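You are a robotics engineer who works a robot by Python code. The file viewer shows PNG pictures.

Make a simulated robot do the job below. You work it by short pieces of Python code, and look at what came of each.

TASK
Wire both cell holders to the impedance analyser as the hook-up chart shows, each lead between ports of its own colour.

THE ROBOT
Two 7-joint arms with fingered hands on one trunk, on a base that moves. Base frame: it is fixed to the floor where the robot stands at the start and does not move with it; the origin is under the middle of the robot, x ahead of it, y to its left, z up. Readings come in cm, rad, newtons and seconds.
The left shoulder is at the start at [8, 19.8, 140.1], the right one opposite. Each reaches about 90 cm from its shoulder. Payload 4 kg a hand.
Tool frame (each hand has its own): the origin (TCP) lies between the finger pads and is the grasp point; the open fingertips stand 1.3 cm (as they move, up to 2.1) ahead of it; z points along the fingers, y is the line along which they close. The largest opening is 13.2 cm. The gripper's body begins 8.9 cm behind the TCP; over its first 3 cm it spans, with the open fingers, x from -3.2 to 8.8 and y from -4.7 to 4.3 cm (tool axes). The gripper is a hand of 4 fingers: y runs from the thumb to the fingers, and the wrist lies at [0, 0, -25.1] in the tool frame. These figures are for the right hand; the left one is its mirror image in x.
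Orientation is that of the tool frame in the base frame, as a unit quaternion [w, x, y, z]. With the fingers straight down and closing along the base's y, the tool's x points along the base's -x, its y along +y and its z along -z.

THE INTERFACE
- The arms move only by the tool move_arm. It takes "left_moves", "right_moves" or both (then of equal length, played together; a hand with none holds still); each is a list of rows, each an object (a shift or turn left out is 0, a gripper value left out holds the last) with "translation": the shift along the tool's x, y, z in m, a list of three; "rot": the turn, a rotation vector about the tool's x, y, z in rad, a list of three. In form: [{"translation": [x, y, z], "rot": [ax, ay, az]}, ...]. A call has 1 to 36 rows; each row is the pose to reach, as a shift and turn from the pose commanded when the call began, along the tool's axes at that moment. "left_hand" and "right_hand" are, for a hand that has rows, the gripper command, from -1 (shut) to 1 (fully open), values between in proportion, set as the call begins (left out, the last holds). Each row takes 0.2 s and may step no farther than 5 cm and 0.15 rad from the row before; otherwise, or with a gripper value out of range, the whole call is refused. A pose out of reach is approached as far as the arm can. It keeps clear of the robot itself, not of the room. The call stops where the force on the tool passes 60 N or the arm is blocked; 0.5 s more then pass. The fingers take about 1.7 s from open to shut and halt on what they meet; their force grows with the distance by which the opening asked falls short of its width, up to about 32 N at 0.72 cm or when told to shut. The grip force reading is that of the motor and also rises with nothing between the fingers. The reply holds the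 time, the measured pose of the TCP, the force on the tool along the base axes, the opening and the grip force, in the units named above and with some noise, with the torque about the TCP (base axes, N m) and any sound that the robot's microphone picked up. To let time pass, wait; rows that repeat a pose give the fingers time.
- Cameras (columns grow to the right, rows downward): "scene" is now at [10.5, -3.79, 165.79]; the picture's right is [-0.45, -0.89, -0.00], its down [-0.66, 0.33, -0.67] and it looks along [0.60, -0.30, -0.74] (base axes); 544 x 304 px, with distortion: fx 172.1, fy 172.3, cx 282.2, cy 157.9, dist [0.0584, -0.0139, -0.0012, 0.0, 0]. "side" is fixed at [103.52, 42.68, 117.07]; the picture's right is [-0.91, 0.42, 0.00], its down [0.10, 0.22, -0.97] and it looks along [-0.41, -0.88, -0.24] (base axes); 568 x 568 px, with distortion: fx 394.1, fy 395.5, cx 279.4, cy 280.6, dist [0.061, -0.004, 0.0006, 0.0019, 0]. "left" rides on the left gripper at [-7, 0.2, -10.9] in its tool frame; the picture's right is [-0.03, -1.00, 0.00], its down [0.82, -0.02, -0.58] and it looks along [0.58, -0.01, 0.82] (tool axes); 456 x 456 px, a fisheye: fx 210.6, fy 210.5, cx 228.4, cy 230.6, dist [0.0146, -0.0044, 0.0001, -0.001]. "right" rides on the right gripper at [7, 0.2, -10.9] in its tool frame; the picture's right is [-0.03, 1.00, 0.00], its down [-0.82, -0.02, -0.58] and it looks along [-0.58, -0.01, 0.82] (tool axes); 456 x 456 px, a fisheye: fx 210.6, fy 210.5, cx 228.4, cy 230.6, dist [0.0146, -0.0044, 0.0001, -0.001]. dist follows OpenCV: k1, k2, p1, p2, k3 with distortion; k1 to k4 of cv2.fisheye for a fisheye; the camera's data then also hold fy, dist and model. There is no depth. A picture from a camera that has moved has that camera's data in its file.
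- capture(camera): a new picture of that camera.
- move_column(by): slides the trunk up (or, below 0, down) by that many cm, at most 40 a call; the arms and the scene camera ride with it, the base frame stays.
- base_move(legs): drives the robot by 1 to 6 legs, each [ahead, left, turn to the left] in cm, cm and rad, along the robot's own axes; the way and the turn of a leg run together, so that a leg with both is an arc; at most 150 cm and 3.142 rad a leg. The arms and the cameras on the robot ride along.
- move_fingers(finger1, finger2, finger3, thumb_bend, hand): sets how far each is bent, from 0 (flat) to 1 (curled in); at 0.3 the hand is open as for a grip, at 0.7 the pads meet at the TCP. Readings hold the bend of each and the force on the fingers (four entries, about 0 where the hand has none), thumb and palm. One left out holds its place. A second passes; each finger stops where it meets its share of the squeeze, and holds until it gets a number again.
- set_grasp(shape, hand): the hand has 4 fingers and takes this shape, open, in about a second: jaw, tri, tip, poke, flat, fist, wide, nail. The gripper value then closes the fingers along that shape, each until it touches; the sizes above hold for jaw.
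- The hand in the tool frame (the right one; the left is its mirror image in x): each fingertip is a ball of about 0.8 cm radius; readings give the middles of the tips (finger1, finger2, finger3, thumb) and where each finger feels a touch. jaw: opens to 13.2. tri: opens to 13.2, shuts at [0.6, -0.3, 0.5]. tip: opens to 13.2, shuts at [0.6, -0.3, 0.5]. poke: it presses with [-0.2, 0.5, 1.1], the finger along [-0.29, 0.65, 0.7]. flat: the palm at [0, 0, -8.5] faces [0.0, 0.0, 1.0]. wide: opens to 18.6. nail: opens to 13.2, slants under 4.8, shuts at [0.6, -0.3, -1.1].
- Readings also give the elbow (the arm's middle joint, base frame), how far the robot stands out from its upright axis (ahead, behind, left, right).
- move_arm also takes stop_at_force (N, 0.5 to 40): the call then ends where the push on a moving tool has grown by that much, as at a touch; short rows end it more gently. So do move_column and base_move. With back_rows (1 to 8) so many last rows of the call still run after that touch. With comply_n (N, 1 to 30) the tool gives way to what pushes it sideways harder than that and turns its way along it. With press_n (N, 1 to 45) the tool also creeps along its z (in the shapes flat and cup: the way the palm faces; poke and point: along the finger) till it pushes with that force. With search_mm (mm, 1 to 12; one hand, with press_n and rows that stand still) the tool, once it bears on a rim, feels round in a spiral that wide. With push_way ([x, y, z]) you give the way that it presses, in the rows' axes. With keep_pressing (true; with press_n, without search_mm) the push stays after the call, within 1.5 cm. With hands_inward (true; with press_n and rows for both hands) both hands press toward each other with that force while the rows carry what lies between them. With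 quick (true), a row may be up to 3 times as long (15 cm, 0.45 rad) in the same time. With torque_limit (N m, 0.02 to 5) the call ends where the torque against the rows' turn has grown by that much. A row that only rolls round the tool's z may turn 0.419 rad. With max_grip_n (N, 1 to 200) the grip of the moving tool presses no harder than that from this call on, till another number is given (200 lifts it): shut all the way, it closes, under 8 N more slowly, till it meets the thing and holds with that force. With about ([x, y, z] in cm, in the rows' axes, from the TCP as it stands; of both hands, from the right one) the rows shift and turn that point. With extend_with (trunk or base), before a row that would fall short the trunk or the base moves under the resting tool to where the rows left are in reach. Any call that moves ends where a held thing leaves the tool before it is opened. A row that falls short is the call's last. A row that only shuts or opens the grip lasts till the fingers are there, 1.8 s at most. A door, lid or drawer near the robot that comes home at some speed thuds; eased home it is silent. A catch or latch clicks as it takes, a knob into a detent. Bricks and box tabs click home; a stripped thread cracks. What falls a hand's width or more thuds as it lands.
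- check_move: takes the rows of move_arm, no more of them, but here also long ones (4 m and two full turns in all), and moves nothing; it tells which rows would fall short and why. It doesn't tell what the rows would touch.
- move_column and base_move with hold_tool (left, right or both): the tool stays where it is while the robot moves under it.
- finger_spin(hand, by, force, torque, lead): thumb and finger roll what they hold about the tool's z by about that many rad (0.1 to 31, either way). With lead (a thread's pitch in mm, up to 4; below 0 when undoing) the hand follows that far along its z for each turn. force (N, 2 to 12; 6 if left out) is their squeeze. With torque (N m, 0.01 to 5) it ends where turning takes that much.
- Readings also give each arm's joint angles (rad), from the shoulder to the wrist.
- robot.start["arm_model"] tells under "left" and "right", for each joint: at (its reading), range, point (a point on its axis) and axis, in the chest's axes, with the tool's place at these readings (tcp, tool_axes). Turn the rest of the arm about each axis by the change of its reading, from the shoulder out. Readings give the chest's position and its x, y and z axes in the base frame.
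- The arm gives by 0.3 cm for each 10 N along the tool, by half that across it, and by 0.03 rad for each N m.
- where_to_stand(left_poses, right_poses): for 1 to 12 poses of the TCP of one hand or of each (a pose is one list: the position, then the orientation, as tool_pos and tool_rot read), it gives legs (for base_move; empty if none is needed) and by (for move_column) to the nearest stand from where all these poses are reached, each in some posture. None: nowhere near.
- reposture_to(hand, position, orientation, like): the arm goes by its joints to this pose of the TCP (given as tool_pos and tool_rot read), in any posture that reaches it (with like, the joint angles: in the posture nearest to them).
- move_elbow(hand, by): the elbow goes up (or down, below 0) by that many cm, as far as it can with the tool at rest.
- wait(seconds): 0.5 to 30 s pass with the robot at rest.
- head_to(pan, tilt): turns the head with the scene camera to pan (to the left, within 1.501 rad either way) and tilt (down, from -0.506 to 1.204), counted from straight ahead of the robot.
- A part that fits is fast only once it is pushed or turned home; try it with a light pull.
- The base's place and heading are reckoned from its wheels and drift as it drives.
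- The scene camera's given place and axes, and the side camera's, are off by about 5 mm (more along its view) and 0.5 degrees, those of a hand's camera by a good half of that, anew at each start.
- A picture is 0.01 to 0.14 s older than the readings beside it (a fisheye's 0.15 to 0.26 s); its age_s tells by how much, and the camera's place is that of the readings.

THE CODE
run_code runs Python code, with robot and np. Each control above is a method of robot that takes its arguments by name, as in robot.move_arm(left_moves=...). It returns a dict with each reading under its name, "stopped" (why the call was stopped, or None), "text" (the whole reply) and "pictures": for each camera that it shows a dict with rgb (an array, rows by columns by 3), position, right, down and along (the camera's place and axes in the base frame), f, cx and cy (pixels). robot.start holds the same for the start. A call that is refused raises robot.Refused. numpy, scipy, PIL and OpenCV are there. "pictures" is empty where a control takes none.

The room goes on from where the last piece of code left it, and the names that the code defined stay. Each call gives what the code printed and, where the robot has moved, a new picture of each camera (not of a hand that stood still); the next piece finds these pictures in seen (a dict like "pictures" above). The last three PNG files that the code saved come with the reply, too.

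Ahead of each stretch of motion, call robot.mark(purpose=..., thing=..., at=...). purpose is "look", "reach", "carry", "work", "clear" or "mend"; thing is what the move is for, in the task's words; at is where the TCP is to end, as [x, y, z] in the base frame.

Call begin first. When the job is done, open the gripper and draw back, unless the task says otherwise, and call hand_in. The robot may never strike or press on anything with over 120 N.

Request:
begin()

```text
The code runs in /workdir/runs/start0.
t: 0.0
left_tool_pos: [38.71, -3.4, 98.61]
left_tool_rot: [-0.001, 0.0, 1.0, 0.0]
left_contact_force: [-0.7, 0.1, 0.0]
left_ft_torque: [0.01, 0.0, 0.0]
left_opening: 13.15
left_gripper_force: 0.1
left_shape: jaw
left_bend: [0.3, 0.3, 0.3, 0.3]
left_finger forces: [0.0, 0.0, 0.0, 0.0, 0.1, 0.0]
left_fingertips: [[-1.8, 7.42, 0.48], [1.75, 7.36, 0.46], [1.8, -7.37, 0.51], [-1.78, -7.35, 0.51]]
left_joint angles: [-0.644, -0.222, 0.894, 1.384, 1.859, 2.847, -2.21]
left_elbow: [15.34, 14.23, 112.62]
right_tool_pos: [34.07, -39.99, 98.75]
right_tool_rot: [-0.001, 0.0, 1.0, 0.0]
right_contact_force: [-0.1, 0.2, -0.2]
right_ft_torque: [0.0, -0.01, -0.01]
right_opening: 13.2
right_gripper_force: 0.2
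right_shape: jaw
right_bend: [0.3, 0.3, 0.3, 0.3]
right_finger forces: [0.0, 0.0, 0.0, 0.0, 0.0, 0.0]
right_fingertips: [[1.76, 7.45, 0.52], [-1.72, 7.36, 0.48], [-1.78, -7.45, 0.49], [1.77, -7.36, 0.45]]
right_joint angles: [0.658, -0.709, 1.433, 1.187, 0.955, -2.461, -1.276]
right_elbow: [10.37, -21.15, 117.23]
trunk travel left (down, up): [-81.0, 3.0]
robot x, y, heading: [0.08, -0.11, 0.001]
stands out: [48.2, 27.5, 30.1, 48.3]
chest position: [0.06, -0.14, 140.13]
chest axes: [[1.0, 0.0, -0.0013], [0.0, 1.0, 0.0009], [0.0013, -0.0009, 1.0]]
head pan, tilt: [-0.463, 0.833]
at 0 s; pictures: scene, right, left, side
```

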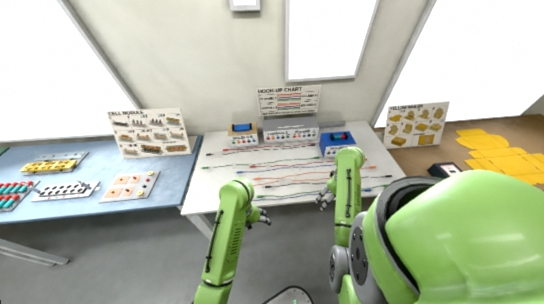

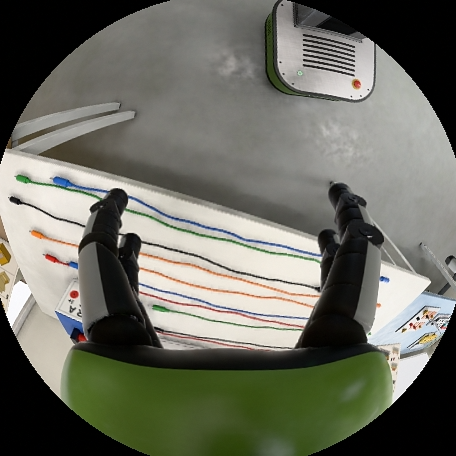

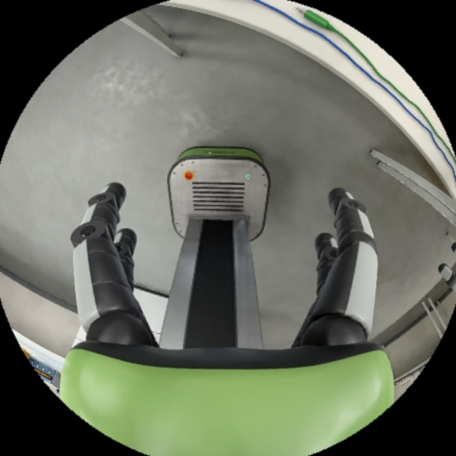

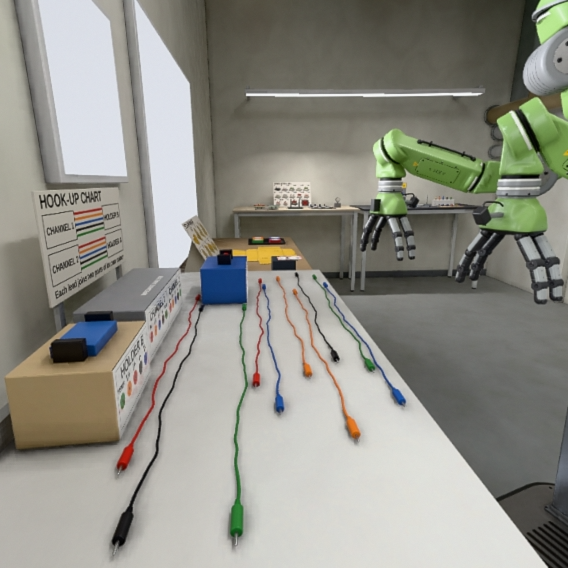

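```python
import numpy as np, cv2
from PIL import Image
print(robot.start.keys())
P=robot.start['pictures']
for k,v in P.items():
    print(k,{a:(b if a!='rgb' else b.shape) for a,b in v.items()})
def up(img,box,s,name):
    x0,y0,x1,y1=box
    c=img[y0:y1,x0:x1]
    Image.fromarray(cv2.resize(c,None,fx=s,fy=s,interpolation=cv2.INTER_CUBIC)).save(name)
up(P['scene']['rgb'],(180,70,420,230),5,'a.png')
up(P['side']['rgb'],(0,170,284,460),4,'b.png')
print(robot.start['arm_model'])
```

```text
dict_keys(['stopped', 'text', 't', 'left_tool_pos', 'left_tool_rot', 'left_contact_force', 'left_ft_torque', 'left_opening', 'left_gripper_force', 'left_shape', 'left_bend', 'left_finger forces', 'left_fingertips', 'left_joint angles', 'left_elbow', 'right_tool_pos', 'right_tool_rot', 'right_contact_force', 'right_ft_torque', 'right_opening', 'right_gripper_force', 'right_shape', 'right_bend', 'right_finger forces', 'right_fingertips', 'right_joint angles', 'right_elbow', 'trunk travel left (down, up)', 'robot x, y, heading', 'stands out', 'chest position', 'chest axes', 'head pan, tilt', 'pictures', 'arm_model'])
scene {'position': array([ 10.5 ,  -3.79, 165.79]), 'right': array([-4.468e-01, -8.946e-01, -2.000e-04]), 'down': array([-0.6625,  0.3311, -0.6719]), 'along': array([ 0.6012, -0.3001, -0.7406]), 'f': 172.1, 'cx': 282.2, 'cy': 157.9, 'fy': 172.3, 'dist': array([ 0.0584, -0.0139, -0.0012,  0.    ,  0.    ]), 'model': 'radial', 'age_s': 0.123, 'rgb': (304, 544, 3)}
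right {'position': array([ 27.12, -39.78, 109.51]), 'right': array([0.0247, 0.9997, 0.001 ]), 'down': array([ 0.8153, -0.0207,  0.5785]), 'along': array([ 0.5785, -0.0135, -0.8156]), 'f': 210.6, 'cx': 228.4, 'cy': 230.6, 'fy': 210.5, 'dist': array([ 0.0146, -0.0044,  0.0001, -0.001 ]), 'model': 'fisheye', 'age_s': 0.246, 'rgb': (456, 456, 3)}
left {'position': array([ 45.55,  -3.19, 109.6 ]), 'right': array([ 2.600e-02, -9.997e-01, -3.000e-04]), 'down': array([-0.8146, -0.0214,  0.5795]), 'along': array([-0.5794, -0.0148, -0.8149]), 'f': 210.6, 'cx': 228.4, 'cy': 230.6, 'fy': 210.5, 'dist': array([ 0.0146, -0.0044,  0.0001, -0.001 ]), 'model': 'fisheye', 'age_s': 0.233, 'rgb': (456, 456, 3)}
side {'position': array([103.52,  42.68, 117.07]), 'right': array([-0.9055,  0.4243,  0.    ]), 'down': array([ 0.103 ,  0.2197, -0.9701]), 'along': array([-0.4116, -0.8784, -0.2427]), 'f': 394.1, 'cx': 279.4, 'cy': 280.6, 'fy': 395.5, 'dist': array([ 0.061 , -0.004 ,  0.0006,  0.0019,  0.    ]), 'model': 'radial', 'age_s': 0.116, 'rgb': (568, 568, 3)}
{'left': {'at': [-0.64385, -0.22096, 0.89378, 1.38474, 1.85878, 2.84716, -2.20959], 'range': [[-1.8675, 1.8675], [-1.15192, 2.16421], [-0.45379, 1.65806], [0.03491, 2.56563], [-2.86234, 2.86234], [-2.86234, 2.86234], [-3.00197, 3.00197]], 'point': [[7.81, 19.89, 10.01], [7.82, 19.88, 0.01], [4.9, 22.07, -16.39], [15.54, 14.09, -27.25], [23.78, 7.9, -25.86], [38.44, -3.1, -16.12], [38.45, -3.11, -23.12]], 'axis': [[-0.0013, 0.0009, 1.0], [-0.6002, -0.7998, -0.0001], [-0.6002, -0.7998, -0.0001], [-0.6002, -0.7998, -0.0001], [-0.7064, 0.5301, -0.4691], [-0.5172, 0.6956, 0.4986], [-0.0016, 0.001, 1.0]], 'slides': [False, False, False, False, False, False, False], 'tcp': [38.48, -3.12, -41.26], 'tool_axes': [[-1.0, 0.0, -0.0016], [0.0, 1.0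, -0.001], [0.0016, -0.001, -1.0]]}, 'right': {'at': [0.65869, -0.70808, 1.43222, 1.18647, 0.95417, -2.46074, -1.27531], 'range': [[-1.8675, 1.8675], [-1.15192, 2.16421], [-0.45379, 1.65806], [0.03491, 2.56563], [-2.86234, 2.86234], [-2.86234, 2.86234], [-3.00197, 3.00197]], 'point': [[7.81, -19.62, 10.05], [7.82, -19.63, 0.04], [-0.8, -12.95, -12.73], [10.15, -21.43, -22.9], [18.38, -27.8, -23.03], [33.84, -39.76, -16.08], [33.85, -39.77, -23.08]], 'axis': [[0.0013, -0.0009, -1.0], [-0.612, -0.7908, -0.0001], [-0.612, -0.7908, -0.0001], [-0.612, -0.7908, -0.0001], [0.7452, -0.5767, 0.3349], [0.2533, -0.8293, -0.4982], [0.0017, -0.0019, -1.0]], 'slides': [False, False, False, False, False, False, False], 'tcp': [33.88, -39.81, -41.22], 'tool_axes': [[-1.0, -0.0004, -0.0017], [-0.0004, 1.0, -0.0019], [0.0017, -0.0019, -1.0]]}}
at 0 s; pictures: a.png, b.png
```

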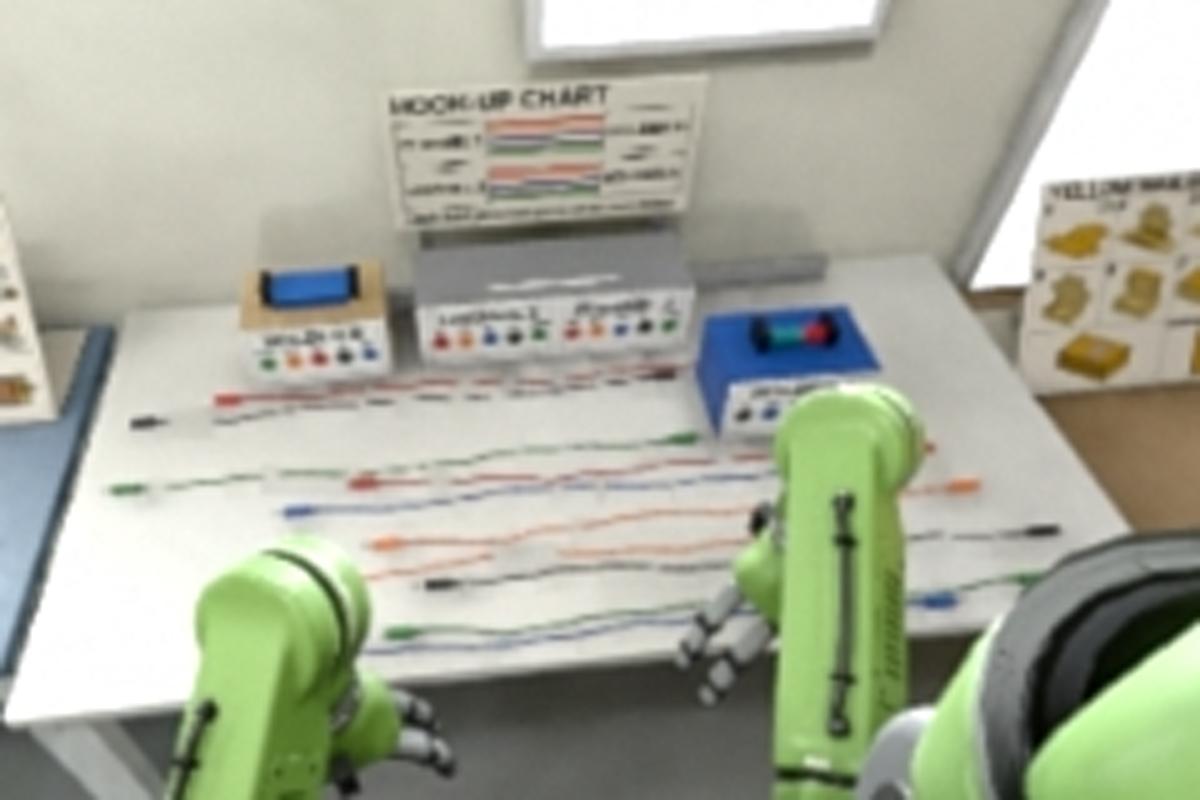

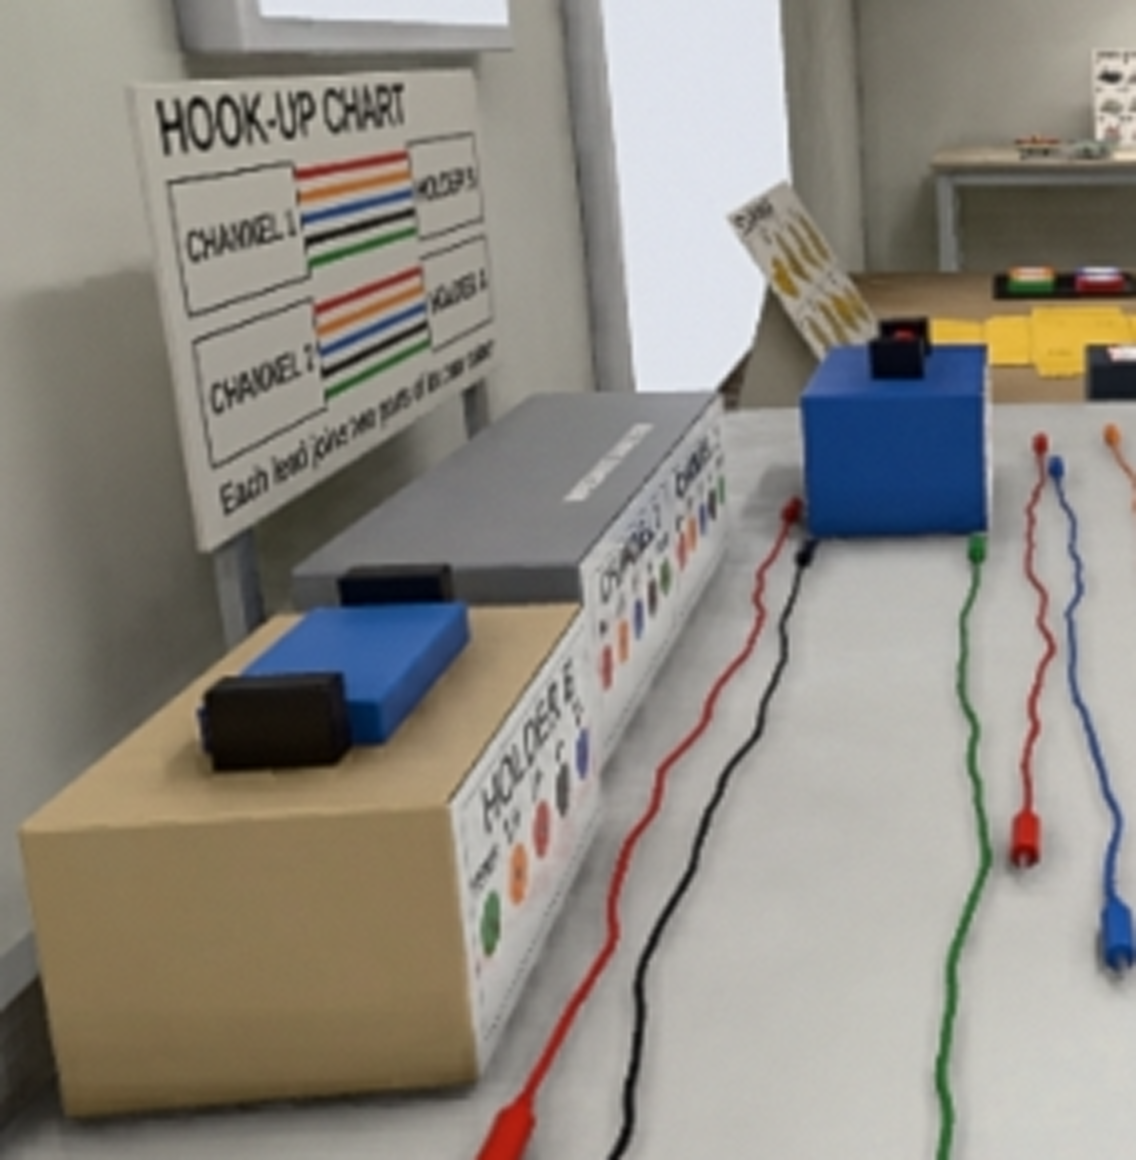

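```python
src = r'''
import numpy as np, cv2
from PIL import Image, ImageDraw
from scipy.spatial.transform import Rotation as Rot
from scipy.optimize import least_squares
np.set_printoptions(precision=3,suppress=True,linewidth=160)
def camR(c):
    M=np.array([c['right'],c['down'],c['along']],float).T
    u,s,vt=np.linalg.svd(M); return u@vt
def camK(c): return np.array([[c['f'],0,c['cx']],[0,c.get('fy',c['f']),c['cy']],[0,0,1.]])
def proj(c,X):
    X=np.asarray(X,float); one=X.ndim==1; X=X.reshape(-1,3)
    p=(X-np.array(c['position']))@camR(c)
    d=c['dist']
    if c['model']=='fisheye':
        r=np.hypot(p[:,0],p[:,1]); th=np.arctan2(r,p[:,2])
        td=th*(1+d[0]*th**2+d[1]*th**4+d[2]*th**6+d[3]*th**8)
        s=td/np.maximum(r,1e-9); x=p[:,0]*s; y=p[:,1]*s
    else:
        a=p[:,0]/p[:,2]; b=p[:,1]/p[:,2]; r2=a*a+b*b
        k=1+d[0]*r2+d[1]*r2**2+d[4]*r2**3
        x=a*k+2*d[2]*a*b+d[3]*(r2+2*a*a); y=b*k+d[2]*(r2+2*b*b)+2*d[3]*a*b
    o=np.stack([c['f']*x+c['cx'],c['fy']*y+c['cy']],1)
    return o[0] if one else o
def ray(c,uv):
    uv=np.asarray(uv,float); one=uv.ndim==1; uv=uv.reshape(-1,2)
    x=(uv[:,0]-c['cx'])/c['f']; y=(uv[:,1]-c['cy'])/c['fy']; d=c['dist']
    if c['model']=='fisheye':
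        td=np.hypot(x,y); th=td.copy()
        for i in range(20):
            th=td/(1+d[0]*th**2+d[1]*th**4+d[2]*th**6+d[3]*th**8)
        s=np.sin(th)/np.maximum(td,1e-9)
        p=np.stack([x*s,y*s,np.cos(th)],1)
    else:
        a=x.copy(); b=y.copy()
        for i in range(40):
            r2=a*a+b*b; k=1+d[0]*r2+d[1]*r2**2+d[4]*r2**3
            a=(x-2*d[2]*a*b-d[3]*(r2+2*a*a))/k; b=(y-d[2]*(r2+2*b*b)-2*d[3]*a*b)/k
        p=np.stack([a,b,np.ones_like(a)],1); p/=np.linalg.norm(p,axis=1)[:,None]
    o=p@camR(c).T
    return o[0] if one else o
def onplane(c,uv,p0,n):
    r=ray(c,uv); o=np.array(c['position']); n=np.array(n,float)
    t=((np.array(p0)-o)@n)/(r@n)
    return o+r*(t[...,None] if r.ndim>1 else t)
def onz(c,uv,z): return onplane(c,uv,[0,0,z],[0,0,1])
def tri(*obs):
    A=np.zeros((3,3)); b=np.zeros(3)
    for c,uv in obs:
        r=ray(c,uv); M=np.eye(3)-np.outer(r,r); A+=M; b+=M@np.array(c['position'])
    X=np.linalg.solve(A,b)
    return X,[np.round(proj(c,X)-np.array(uv),1) for c,uv in obs]
def save(img,name): Image.fromarray(np.clip(img,0,255).astype(np.uint8)).save(name)
def crop(img,box,s,name=None,grid=10,pts=None):
    x0,y0,x1,y1=[int(v) for v in box]
    x0=max(x0,0);y0=max(y0,0)
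    c=cv2.resize(np.clip(img[y0:y1,x0:x1],0,255).astype(np.float32),None,fx=s,fy=s,interpolation=cv2.INTER_CUBIC)
    im=Image.fromarray(np.clip(c,0,255).astype(np.uint8)); d=ImageDraw.Draw(im)
    if grid:
        for x in range((x0//grid+1)*grid,x1,grid):
            X=(x-x0+.5)*s; d.line([X,0,X,8],fill=(255,0,255)); d.text((X-8,9),str(x),fill=(255,0,255))
        for y in range((y0//grid+1)*grid,y1,grid):
            Y=(y-y0+.5)*s; d.line([0,Y,8,Y],fill=(255,0,255)); d.text((10,Y-5),str(y),fill=(255,0,255))
    if pts is not None:
        for p in np.array(pts).reshape(-1,2):
            X=(p[0]-x0+.5)*s;Y=(p[1]-y0+.5)*s
            d.line([X-4,Y,X+4,Y],fill=(0,255,255));d.line([X,Y-4,X,Y+4],fill=(0,255,255))
    if name: im.save(name)
    return np.array(im)
def rect(c,o,ex,ey,w,h,s,img=None):
    # picture of the plane o+u*ex+v*ey, u 0..w, v 0..h, s px per cm
    u,v=np.meshgrid((np.arange(int(w*s))+.5)/s,(np.arange(int(h*s))+.5)/s)
    X=np.array(o)+u[...,None]*np.array(ex)+v[...,None]*np.array(ey)
    p=proj(c,X.reshape(-1,3)).reshape(u.shape+(2,)).astype(np.float32)
    return cv2.remap((c['rgb'] if img is None else img).astype(np.float32),p[...,0],p[...,1],cv2.INTER_CUBIC)
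def q2R(q): return Rot.from_quat([q[1],q[2],q[3],q[0]]).as_matrix()
def R2q(R):
    q=Rot.from_matrix(R).as_quat(); return [q[3],q[0],q[1],q[2]]
'''
open('h.py','w').write(src); exec(src)
def cap(name,n=4):
    L=[robot.capture(camera=name)['pictures'][name] for i in range(n)]
    c=dict(L[-1]); c['rgb']=np.mean([l['rgb'].astype(np.float32) for l in L],0)
    for k in ['position','right','down','along']: c[k]=np.mean([l[k] for l in L],0)
    return c
sc0=cap('scene',8); sd0=cap('side',8); r0=cap('right',4); l0=cap('left',4)
crop(sc0['rgb'],(180,110,400,220),7,'a.png')
crop(sd0['rgb'],(0,240,300,568),4,'b.png',grid=20)
crop(sd0['rgb'],(180,240,440,460),5,'c.png',grid=20)
```

```text
at 0 s; pictures: a.png, b.png, c.png
```

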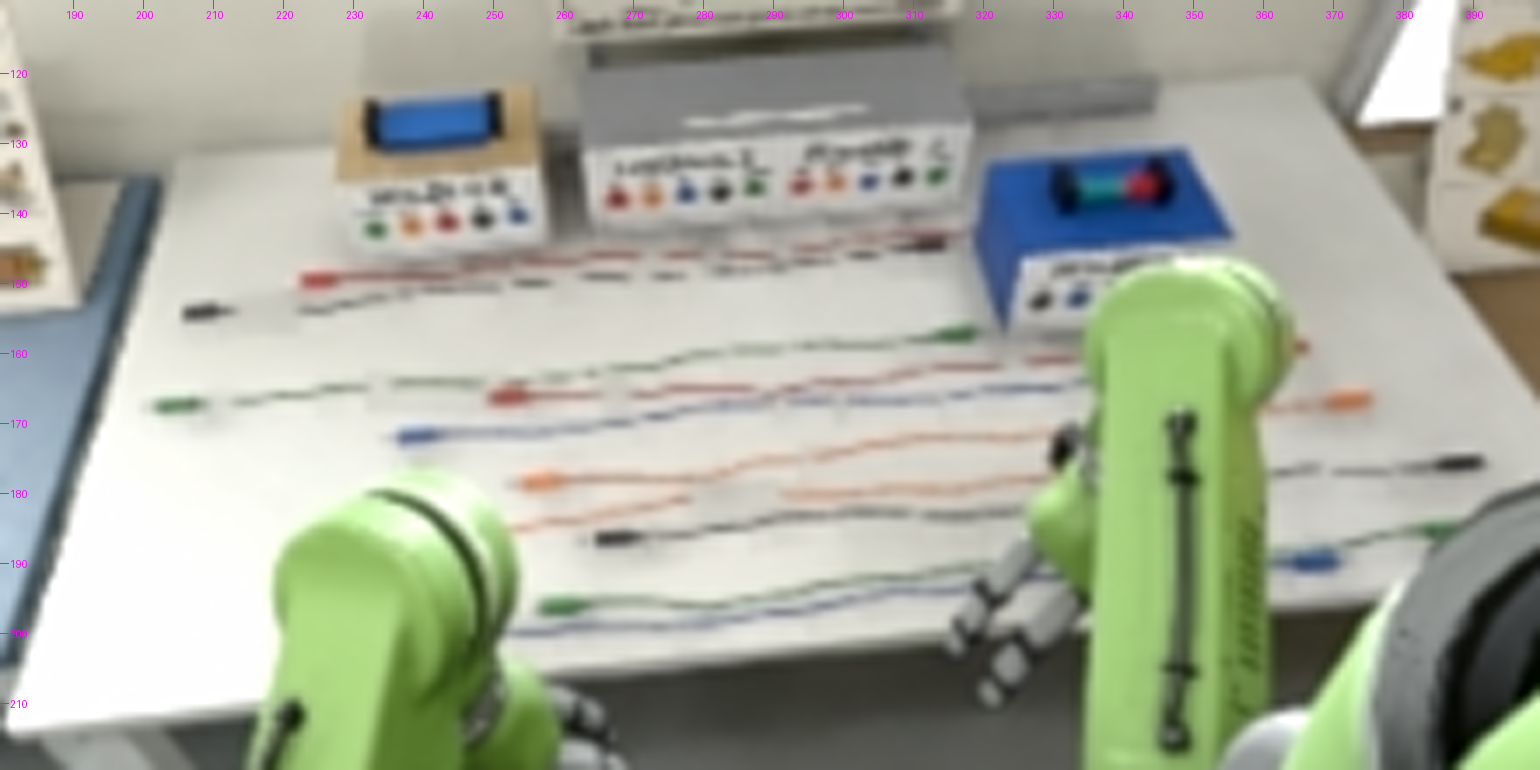

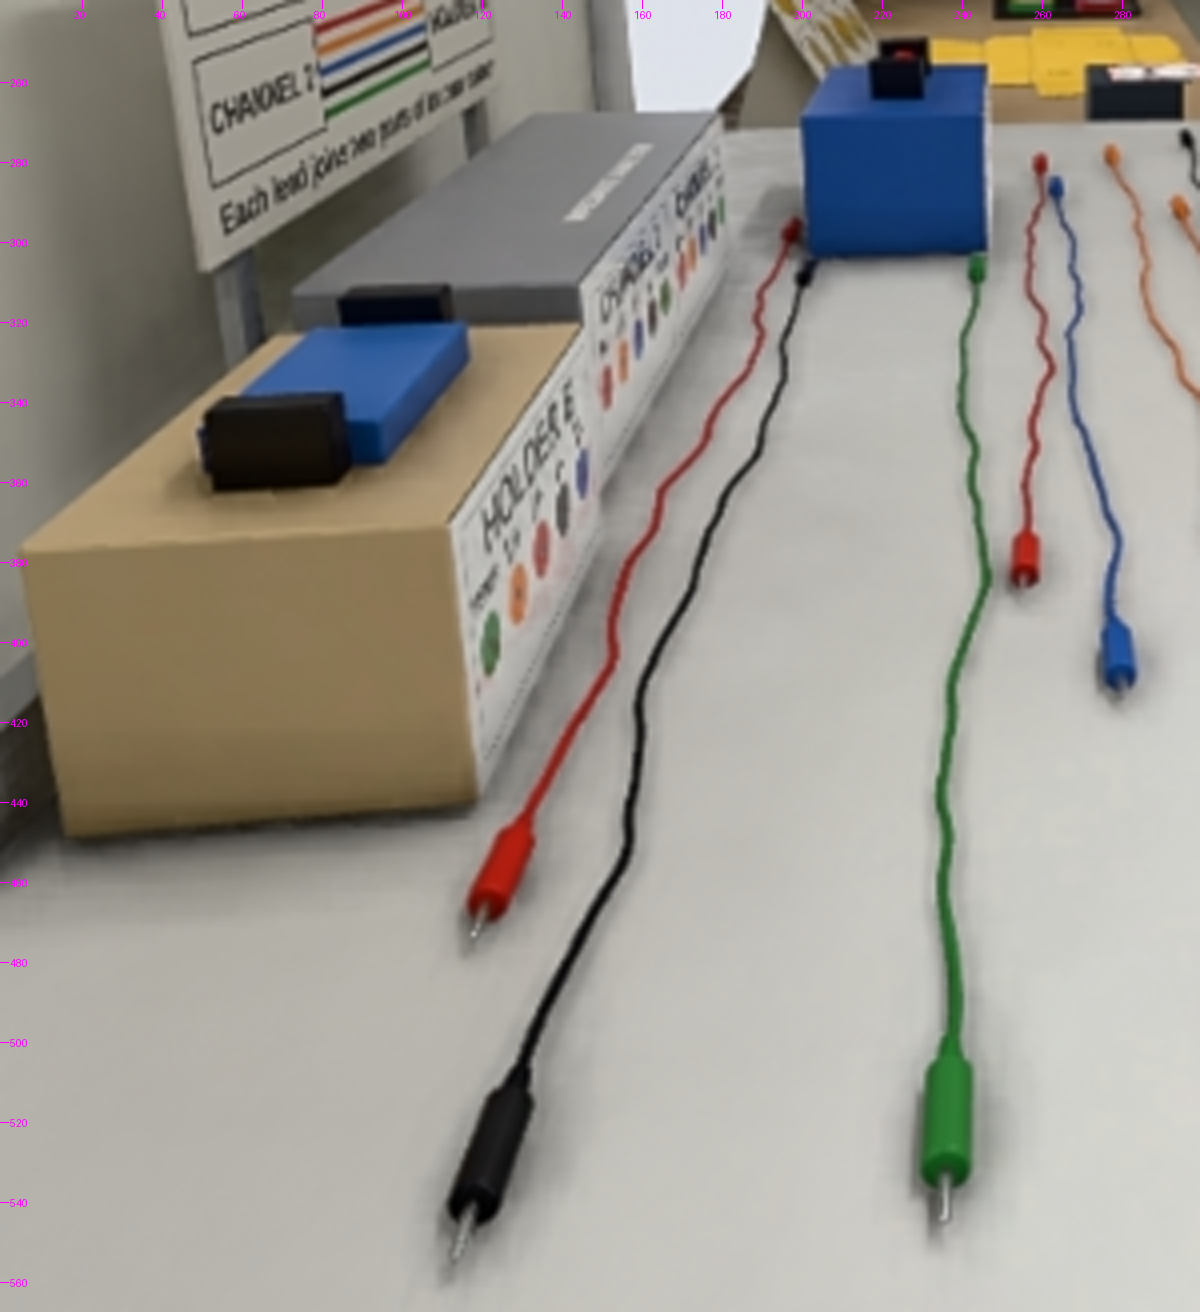

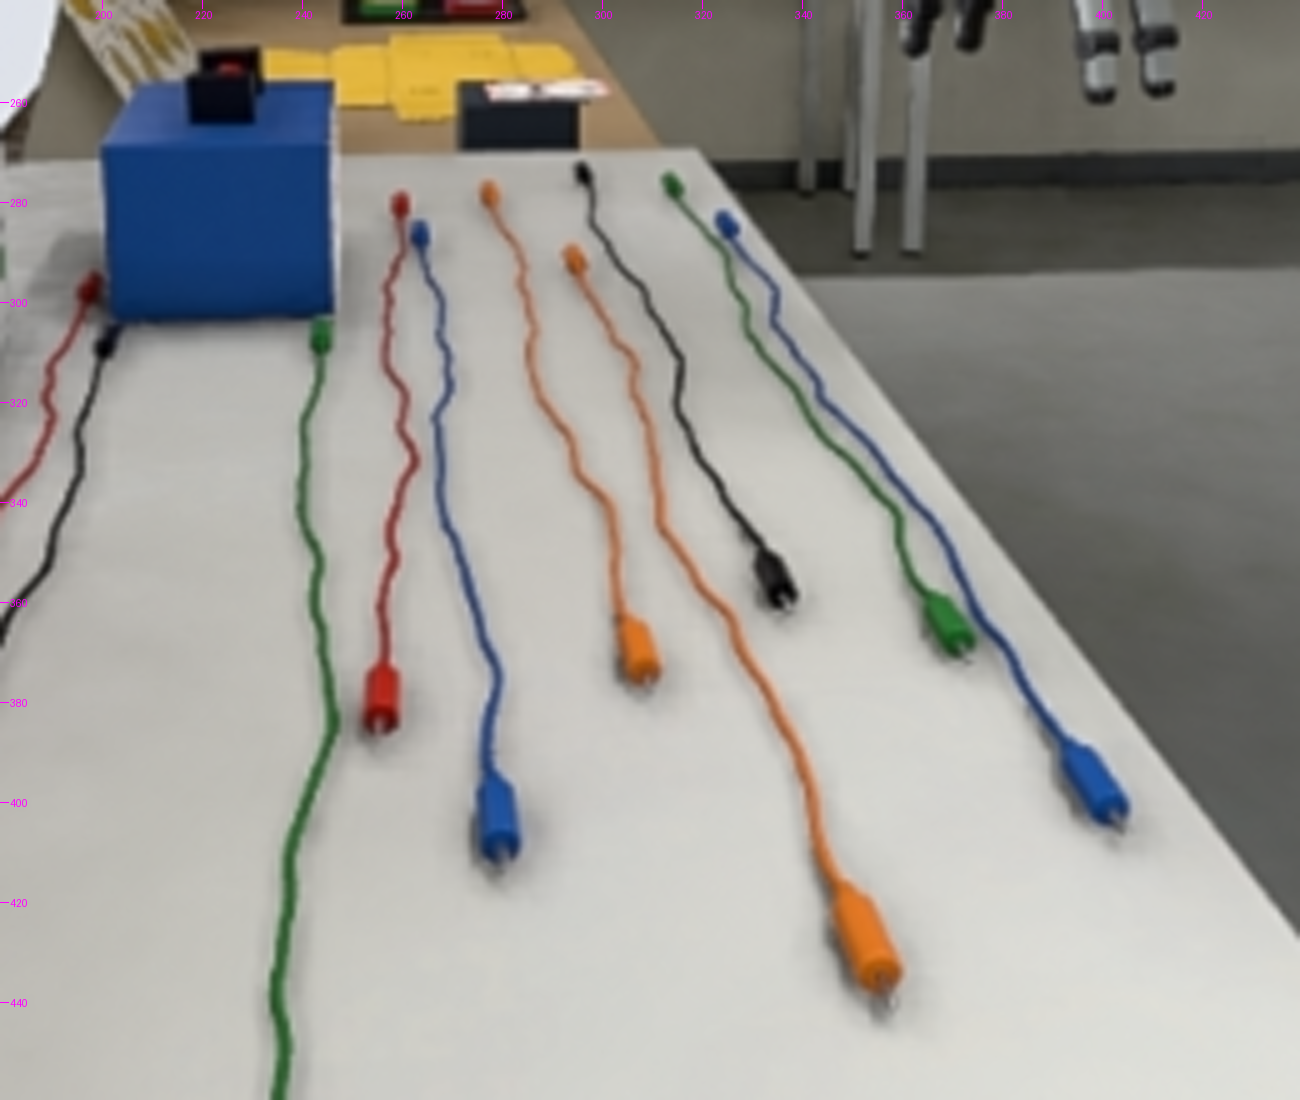

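```python
pairs={
'red1L':((224.8,149.6),(124.5,456.5)),
'blk1L':((208.2,154.1),(122.3,527.5)),
'grn1L':((204.7,167.5),(236,519)),
'red2L':((252,166.3),(255.7,379)),
'blu1L':((239,171.8),(278.8,403)),
'org1L':((257,178.4),(307,369.5)),
'blk2L':((267.3,186.4),(334.5,355.5)),
'grn2L':((259.3,196.2),(369.3,364.5)),
'grn1R':((316.3,157.4),(243.6,306.5)),
'blk1R':((311.8,144.5),(200.5,308.5)),
'org1R':((372,166.7),(277,278)),
'blk2R':((388,175.7),(296,274)),
'blu2R':((367.3,189.8),(324.7,284.5)),
'Bg':((233.2,142.2),(122,400)),
'Bo':((238.2,141.7),(129,387.5)),
'Br':((243.2,141.2),(134.6,376.5)),
'Bk':((248.3,140.7),(140,366.5)),
'Bb':((253.3,140.3),(145,357.5)),
'1r':((267.5,137.8),(151,336)),
'1o':((272.6,137.5),(155,329.5)),
'1b':((277.5,137),(159,324)),
'1k':((282.3,136.7),(162.5,318.5)),
'1g':((287.3,136.3),(165.7,313.5)),
'2r':((294,135.9),(170,307)),
'2g':((313.3,134.5),(180,291.5)),
'B_tl':((227.5,135.2),(112,370.5)),
'B_tr':((256.7,132.8),(144.5,320.5)),
'An_tl':((262.5,130.3),(144.5,311)),
'An_tr':((318.2,126.6),(179,267.7)),
'A_tl':((325.5,146),(246,268.3)),
'A_tr':((355.8,143.3),(246,256)),
}
T={}
for k,(a,b) in pairs.items():
    X,e=tri((sc0,a),(sd0,b)); T[k]=X; print(k,X,e)
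crop(r0['rgb'],(0,140,228,368),5,'a.png',grid=20)
crop(r0['rgb'],(228,200,456,400),5,'b.png',grid=20)
crop(l0['rgb'],(240,0,456,180),5,'c.png',grid=20)
```

```text
red1L [102.531  -6.169  82.52 ] [array([ 0. , -0.3]), array([1.1, 1. ])]
blk1L [103.519   4.606  82.149] [array([ 0.1, -0.2]), array([1.1, 1.1])]
grn1L [92.667  8.714 82.172] [array([ 0. , -0.1]), array([0.5, 0.5])]
red2L [ 79.989 -17.475  82.821] [array([ 0. , -0.1]), array([0.2, 0.2])]
blu1L [79.466 -8.971 82.669] [array([-0. ,  0.1]), array([-0.2, -0.1])]
org1L [ 69.899 -16.909  82.834] [array([-0. ,  0.1]), array([-0.2, -0.1])]
blk2L [ 61.948 -20.009  82.927] [array([-0.1,  0.3]), array([-0.7, -0.5])]
grn2L [ 58.162 -13.708  82.986] [array([-0.1,  0.3]), array([-0.9, -0.6])]
grn1R [ 67.908 -57.096  83.287] [array([-0. ,  0.1]), array([-0.2, -0.2])]
blk1R [ 79.239 -61.023  83.258] [array([-0. ,  0.4]), array([-0.6, -0.6])]
org1R [ 46.082 -82.268  83.774] [array([-0.1,  0.3]), array([-0.4, -0.4])]
blk2R [ 37.038 -85.067  83.83 ] [array([-0.1,  0.5]), array([-0.6, -0.6])]
blu2R [ 35.187 -67.706  83.676] [array([-0.1,  0.6]), array([-0.7, -0.6])]
Bg [102.104 -12.752  86.9  ] [array([ 0. , -0.2]), array([0.6, 0.6])]
Bo [100.941 -15.852  87.013] [array([ 0. , -0.1]), array([0.5, 0.5])]
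Br [ 99.859 -18.989  87.076] [array([ 0. , -0.1]), array([0.4, 0.4])]
Bk [ 98.726 -22.198  87.127] [array([ 0. , -0.1]), array([0.3, 0.3])]
Bb [ 97.563 -25.346  87.172] [array([ 0. , -0.1]), array([0.3, 0.3])]
1r [ 95.34  -34.856  87.356] [array([-0.,  0.]), array([-0., -0.])]
1o [ 94.1   -38.138  87.351] [array([ 0., -0.]), array([0.1, 0.1])]
1b [ 92.893 -41.295  87.383] [array([-0. ,  0.1]), array([-0.3, -0.3])]
1k [ 91.659 -44.381  87.438] [array([-0. ,  0.1]), array([-0.2, -0.2])]
1g [ 90.438 -47.637  87.449] [array([-0. ,  0.1]), array([-0.3, -0.3])]
2r [ 88.687 -51.958  87.512] [array([-0. ,  0.1]), array([-0.2, -0.2])]
2g [ 83.763 -64.546  87.664] [array([-0. ,  0.1]), array([-0.2, -0.3])]
B_tl [103.121 -10.587  92.779] [array([-0. ,  0.1]), array([-0.3, -0.3])]
B_tr [ 96.924 -28.241  92.992] [array([-0.,  0.]), array([-0., -0.])]
An_tl [ 96.528 -32.234  93.666] [array([0. , 0.3]), array([-0.7, -0.8])]
An_tr [ 83.194 -67.055  93.887] [array([-0. ,  0.2]), array([-0.4, -0.4])]
A_tl [ 65.856 -60.472  93.497] [array([-0. ,  0.5]), array([-0.6, -0.7])]
A_tr [ 59.417 -77.862  93.652] [array([-0.1,  0.5]), array([-0.7, -0.7])]
at 0 s; pictures: a.png, b.png, c.png
```

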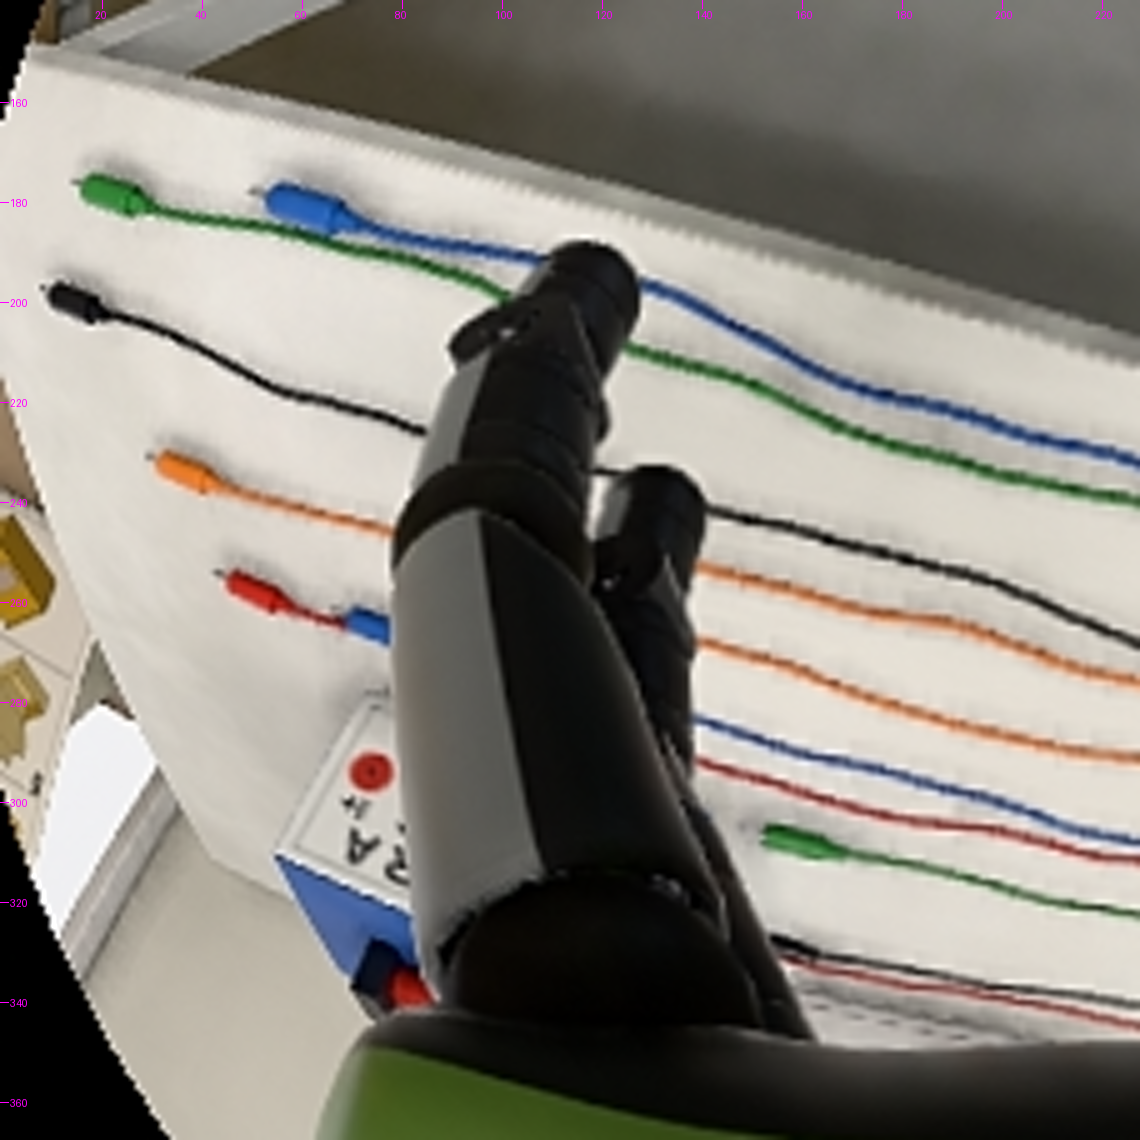

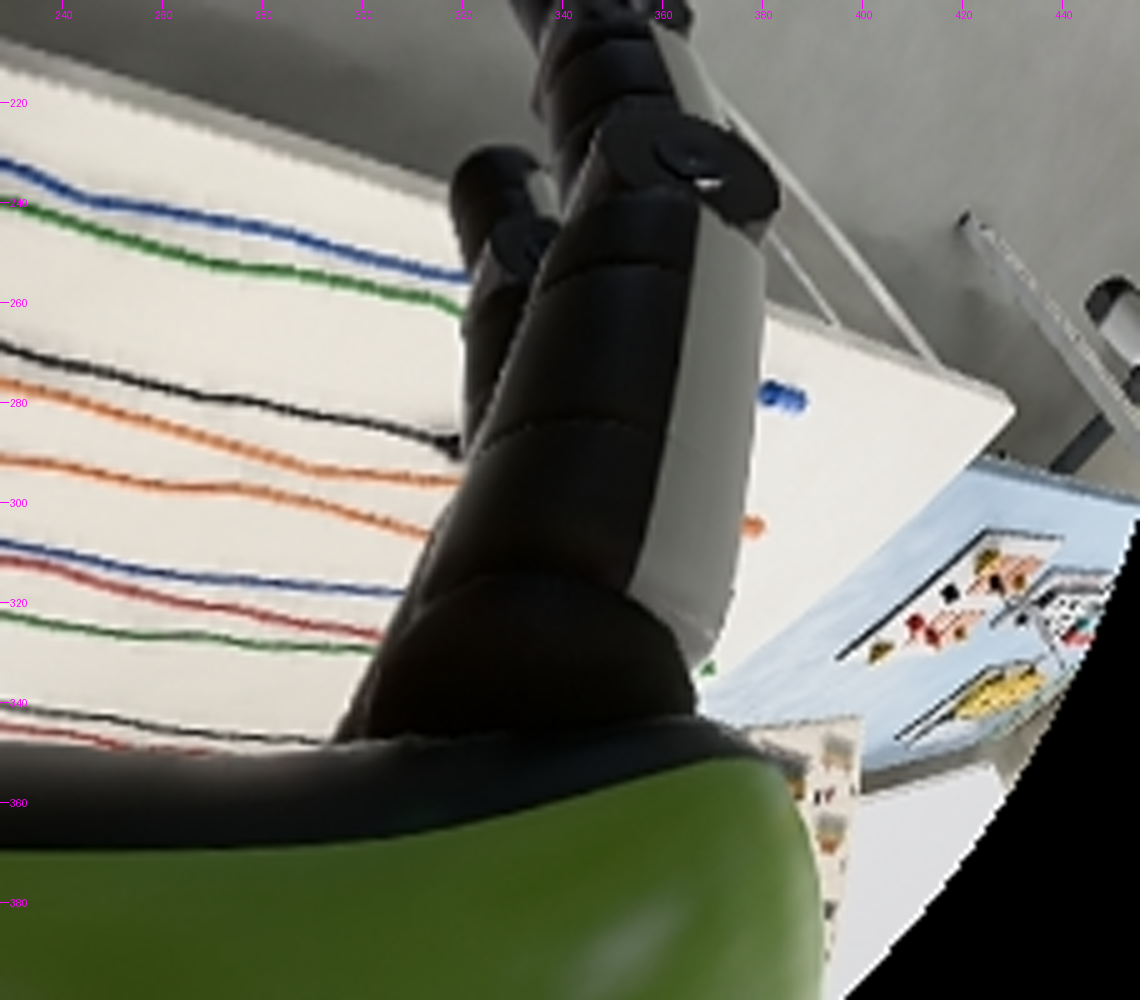

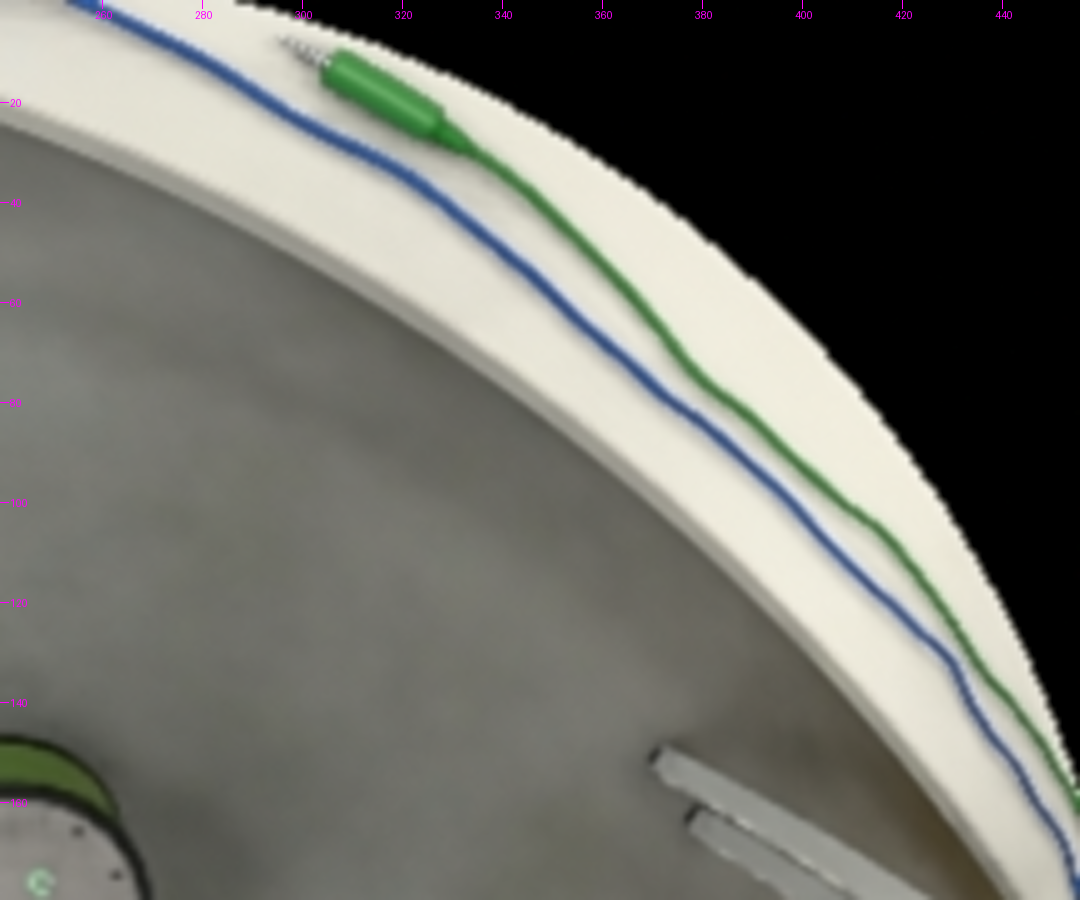

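```python
pts=np.array([T[k] for k in ['1r','1o','1b','1k','1g','2r','2g']])
d=pts[0,:2]-pts[-1,:2]; H=np.arctan2(d[1],d[0])-np.pi/2; print('heading',H)
U=np.array([np.cos(H),np.sin(H),0]); V=np.array([-np.sin(H),np.cos(H),0]); Z=np.array([0,0,1.])
RT=np.array([U,V,Z]).T
def tb(X): return np.asarray(X)@RT
def bt(X): return np.asarray(X)@RT.T
for k in T: print(k,tb(T[k]))
ims=[]
for c,z in [(sd0,82.4),(sc0,82.6),(r0,82.6)]:
    ims.append(rect(c,bt([120,60,z]),-V,-U,140,75,9))
save(np.vstack(ims[:2]),'a.png'); save(ims[2],'b.png')
# plug dims
for nm,uvs in [('grn',[(236.8,499),(236.5,505),(235.8,532),(235,544.5),(230,520),(242.3,520)])]:
    X=onz(sd0,uvs,82.4+.5); print(tb(X), np.linalg.norm(np.diff(X,axis=0),axis=1))
X=onz(l0,[(334,30),(326.5,24.5),(305.5,13),(295.5,7.5)],83.0); print(tb(X), np.linalg.norm(np.diff(X,axis=0),axis=1))
print(tri((l0,(316,18.5)),(sd0,(369.3,364.5)),(sc0,(259.3,196.2))))
print(tri((r0,(60,181)),(sd0,(324.7,284.5)),(sc0,(367.3,189.8))))
print(tri((r0,(159.5,307.5)),(sd0,(243.6,306.5)),(sc0,(316.3,157.4))))
```

```text
heading -0.37181602093929556
red1L [97.766 31.503 82.52 ]
blk1L [94.772 41.9   82.149]
grn1L [83.169 41.785 82.172]
red2L [80.872 12.779 82.821]
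blu1L [77.295 20.513 82.669]
org1L [71.266  9.641 82.834]
blk2L [64.984  3.864 82.927]
grn2L [59.168  8.359 82.986]
grn1R [ 84.011 -28.523  83.287]
blk1R [ 95.995 -28.065  83.258]
org1R [ 72.822 -59.905  83.774]
blk2R [ 65.413 -65.798  83.83 ]
blu2R [ 57.381 -50.296  83.676]
Bg [99.76  25.214 86.9  ]
Bo [99.803 21.904 87.013]
Br [99.935 18.588 87.076]
Bk [100.045  15.187  87.127]
Bb [100.105  11.831  87.172]
1r [101.489   2.163  87.356]
1o [101.526  -1.345  87.351]
1b [101.548  -4.725  87.383]
1k [101.519  -8.048  87.438]
1g [101.566 -11.525  87.449]
2r [101.504 -16.187  87.512]
2g [101.489 -29.704  87.664]
B_tl [99.921 27.601 92.779]
B_tr [100.561   8.902  92.992]
An_tl [101.643   5.038  93.666]
An_tr [101.871 -32.248  93.887]
A_tl [ 83.326 -32.414  93.497]
A_tr [ 83.645 -50.955  93.652]
[[83.202 39.854 82.9  ]
 [83.201 40.673 82.9  ]
 [83.133 44.003 82.9  ]
 [83.151 45.369 82.9  ]
 [83.795 42.544 82.9  ]
 [82.521 42.637 82.9  ]] [0.818 3.331 1.366 2.897 1.277]
[[58.811  6.02  83.   ]
 [58.899  7.172 83.   ]
 [58.772 10.085 83.   ]
 [58.806 11.444 83.   ]] [1.156 2.916 1.36 ]
(array([ 58.139, -13.592,  82.922]), [array([ 1.9, -0.4]), array([-0.4, -0. ]), array([-0.3,  0.5])])
(array([ 35.157, -67.596,  83.564]), [array([-1.4,  1.2]), array([-0.5, -0.2]), array([-0.3,  0.8])])
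(array([ 67.863, -57.058,  83.104]), [array([-0.7,  1.3]), array([0. , 0.5]), array([-0.1,  0.4])])
at 0 s; pictures: a.png, b.png
```

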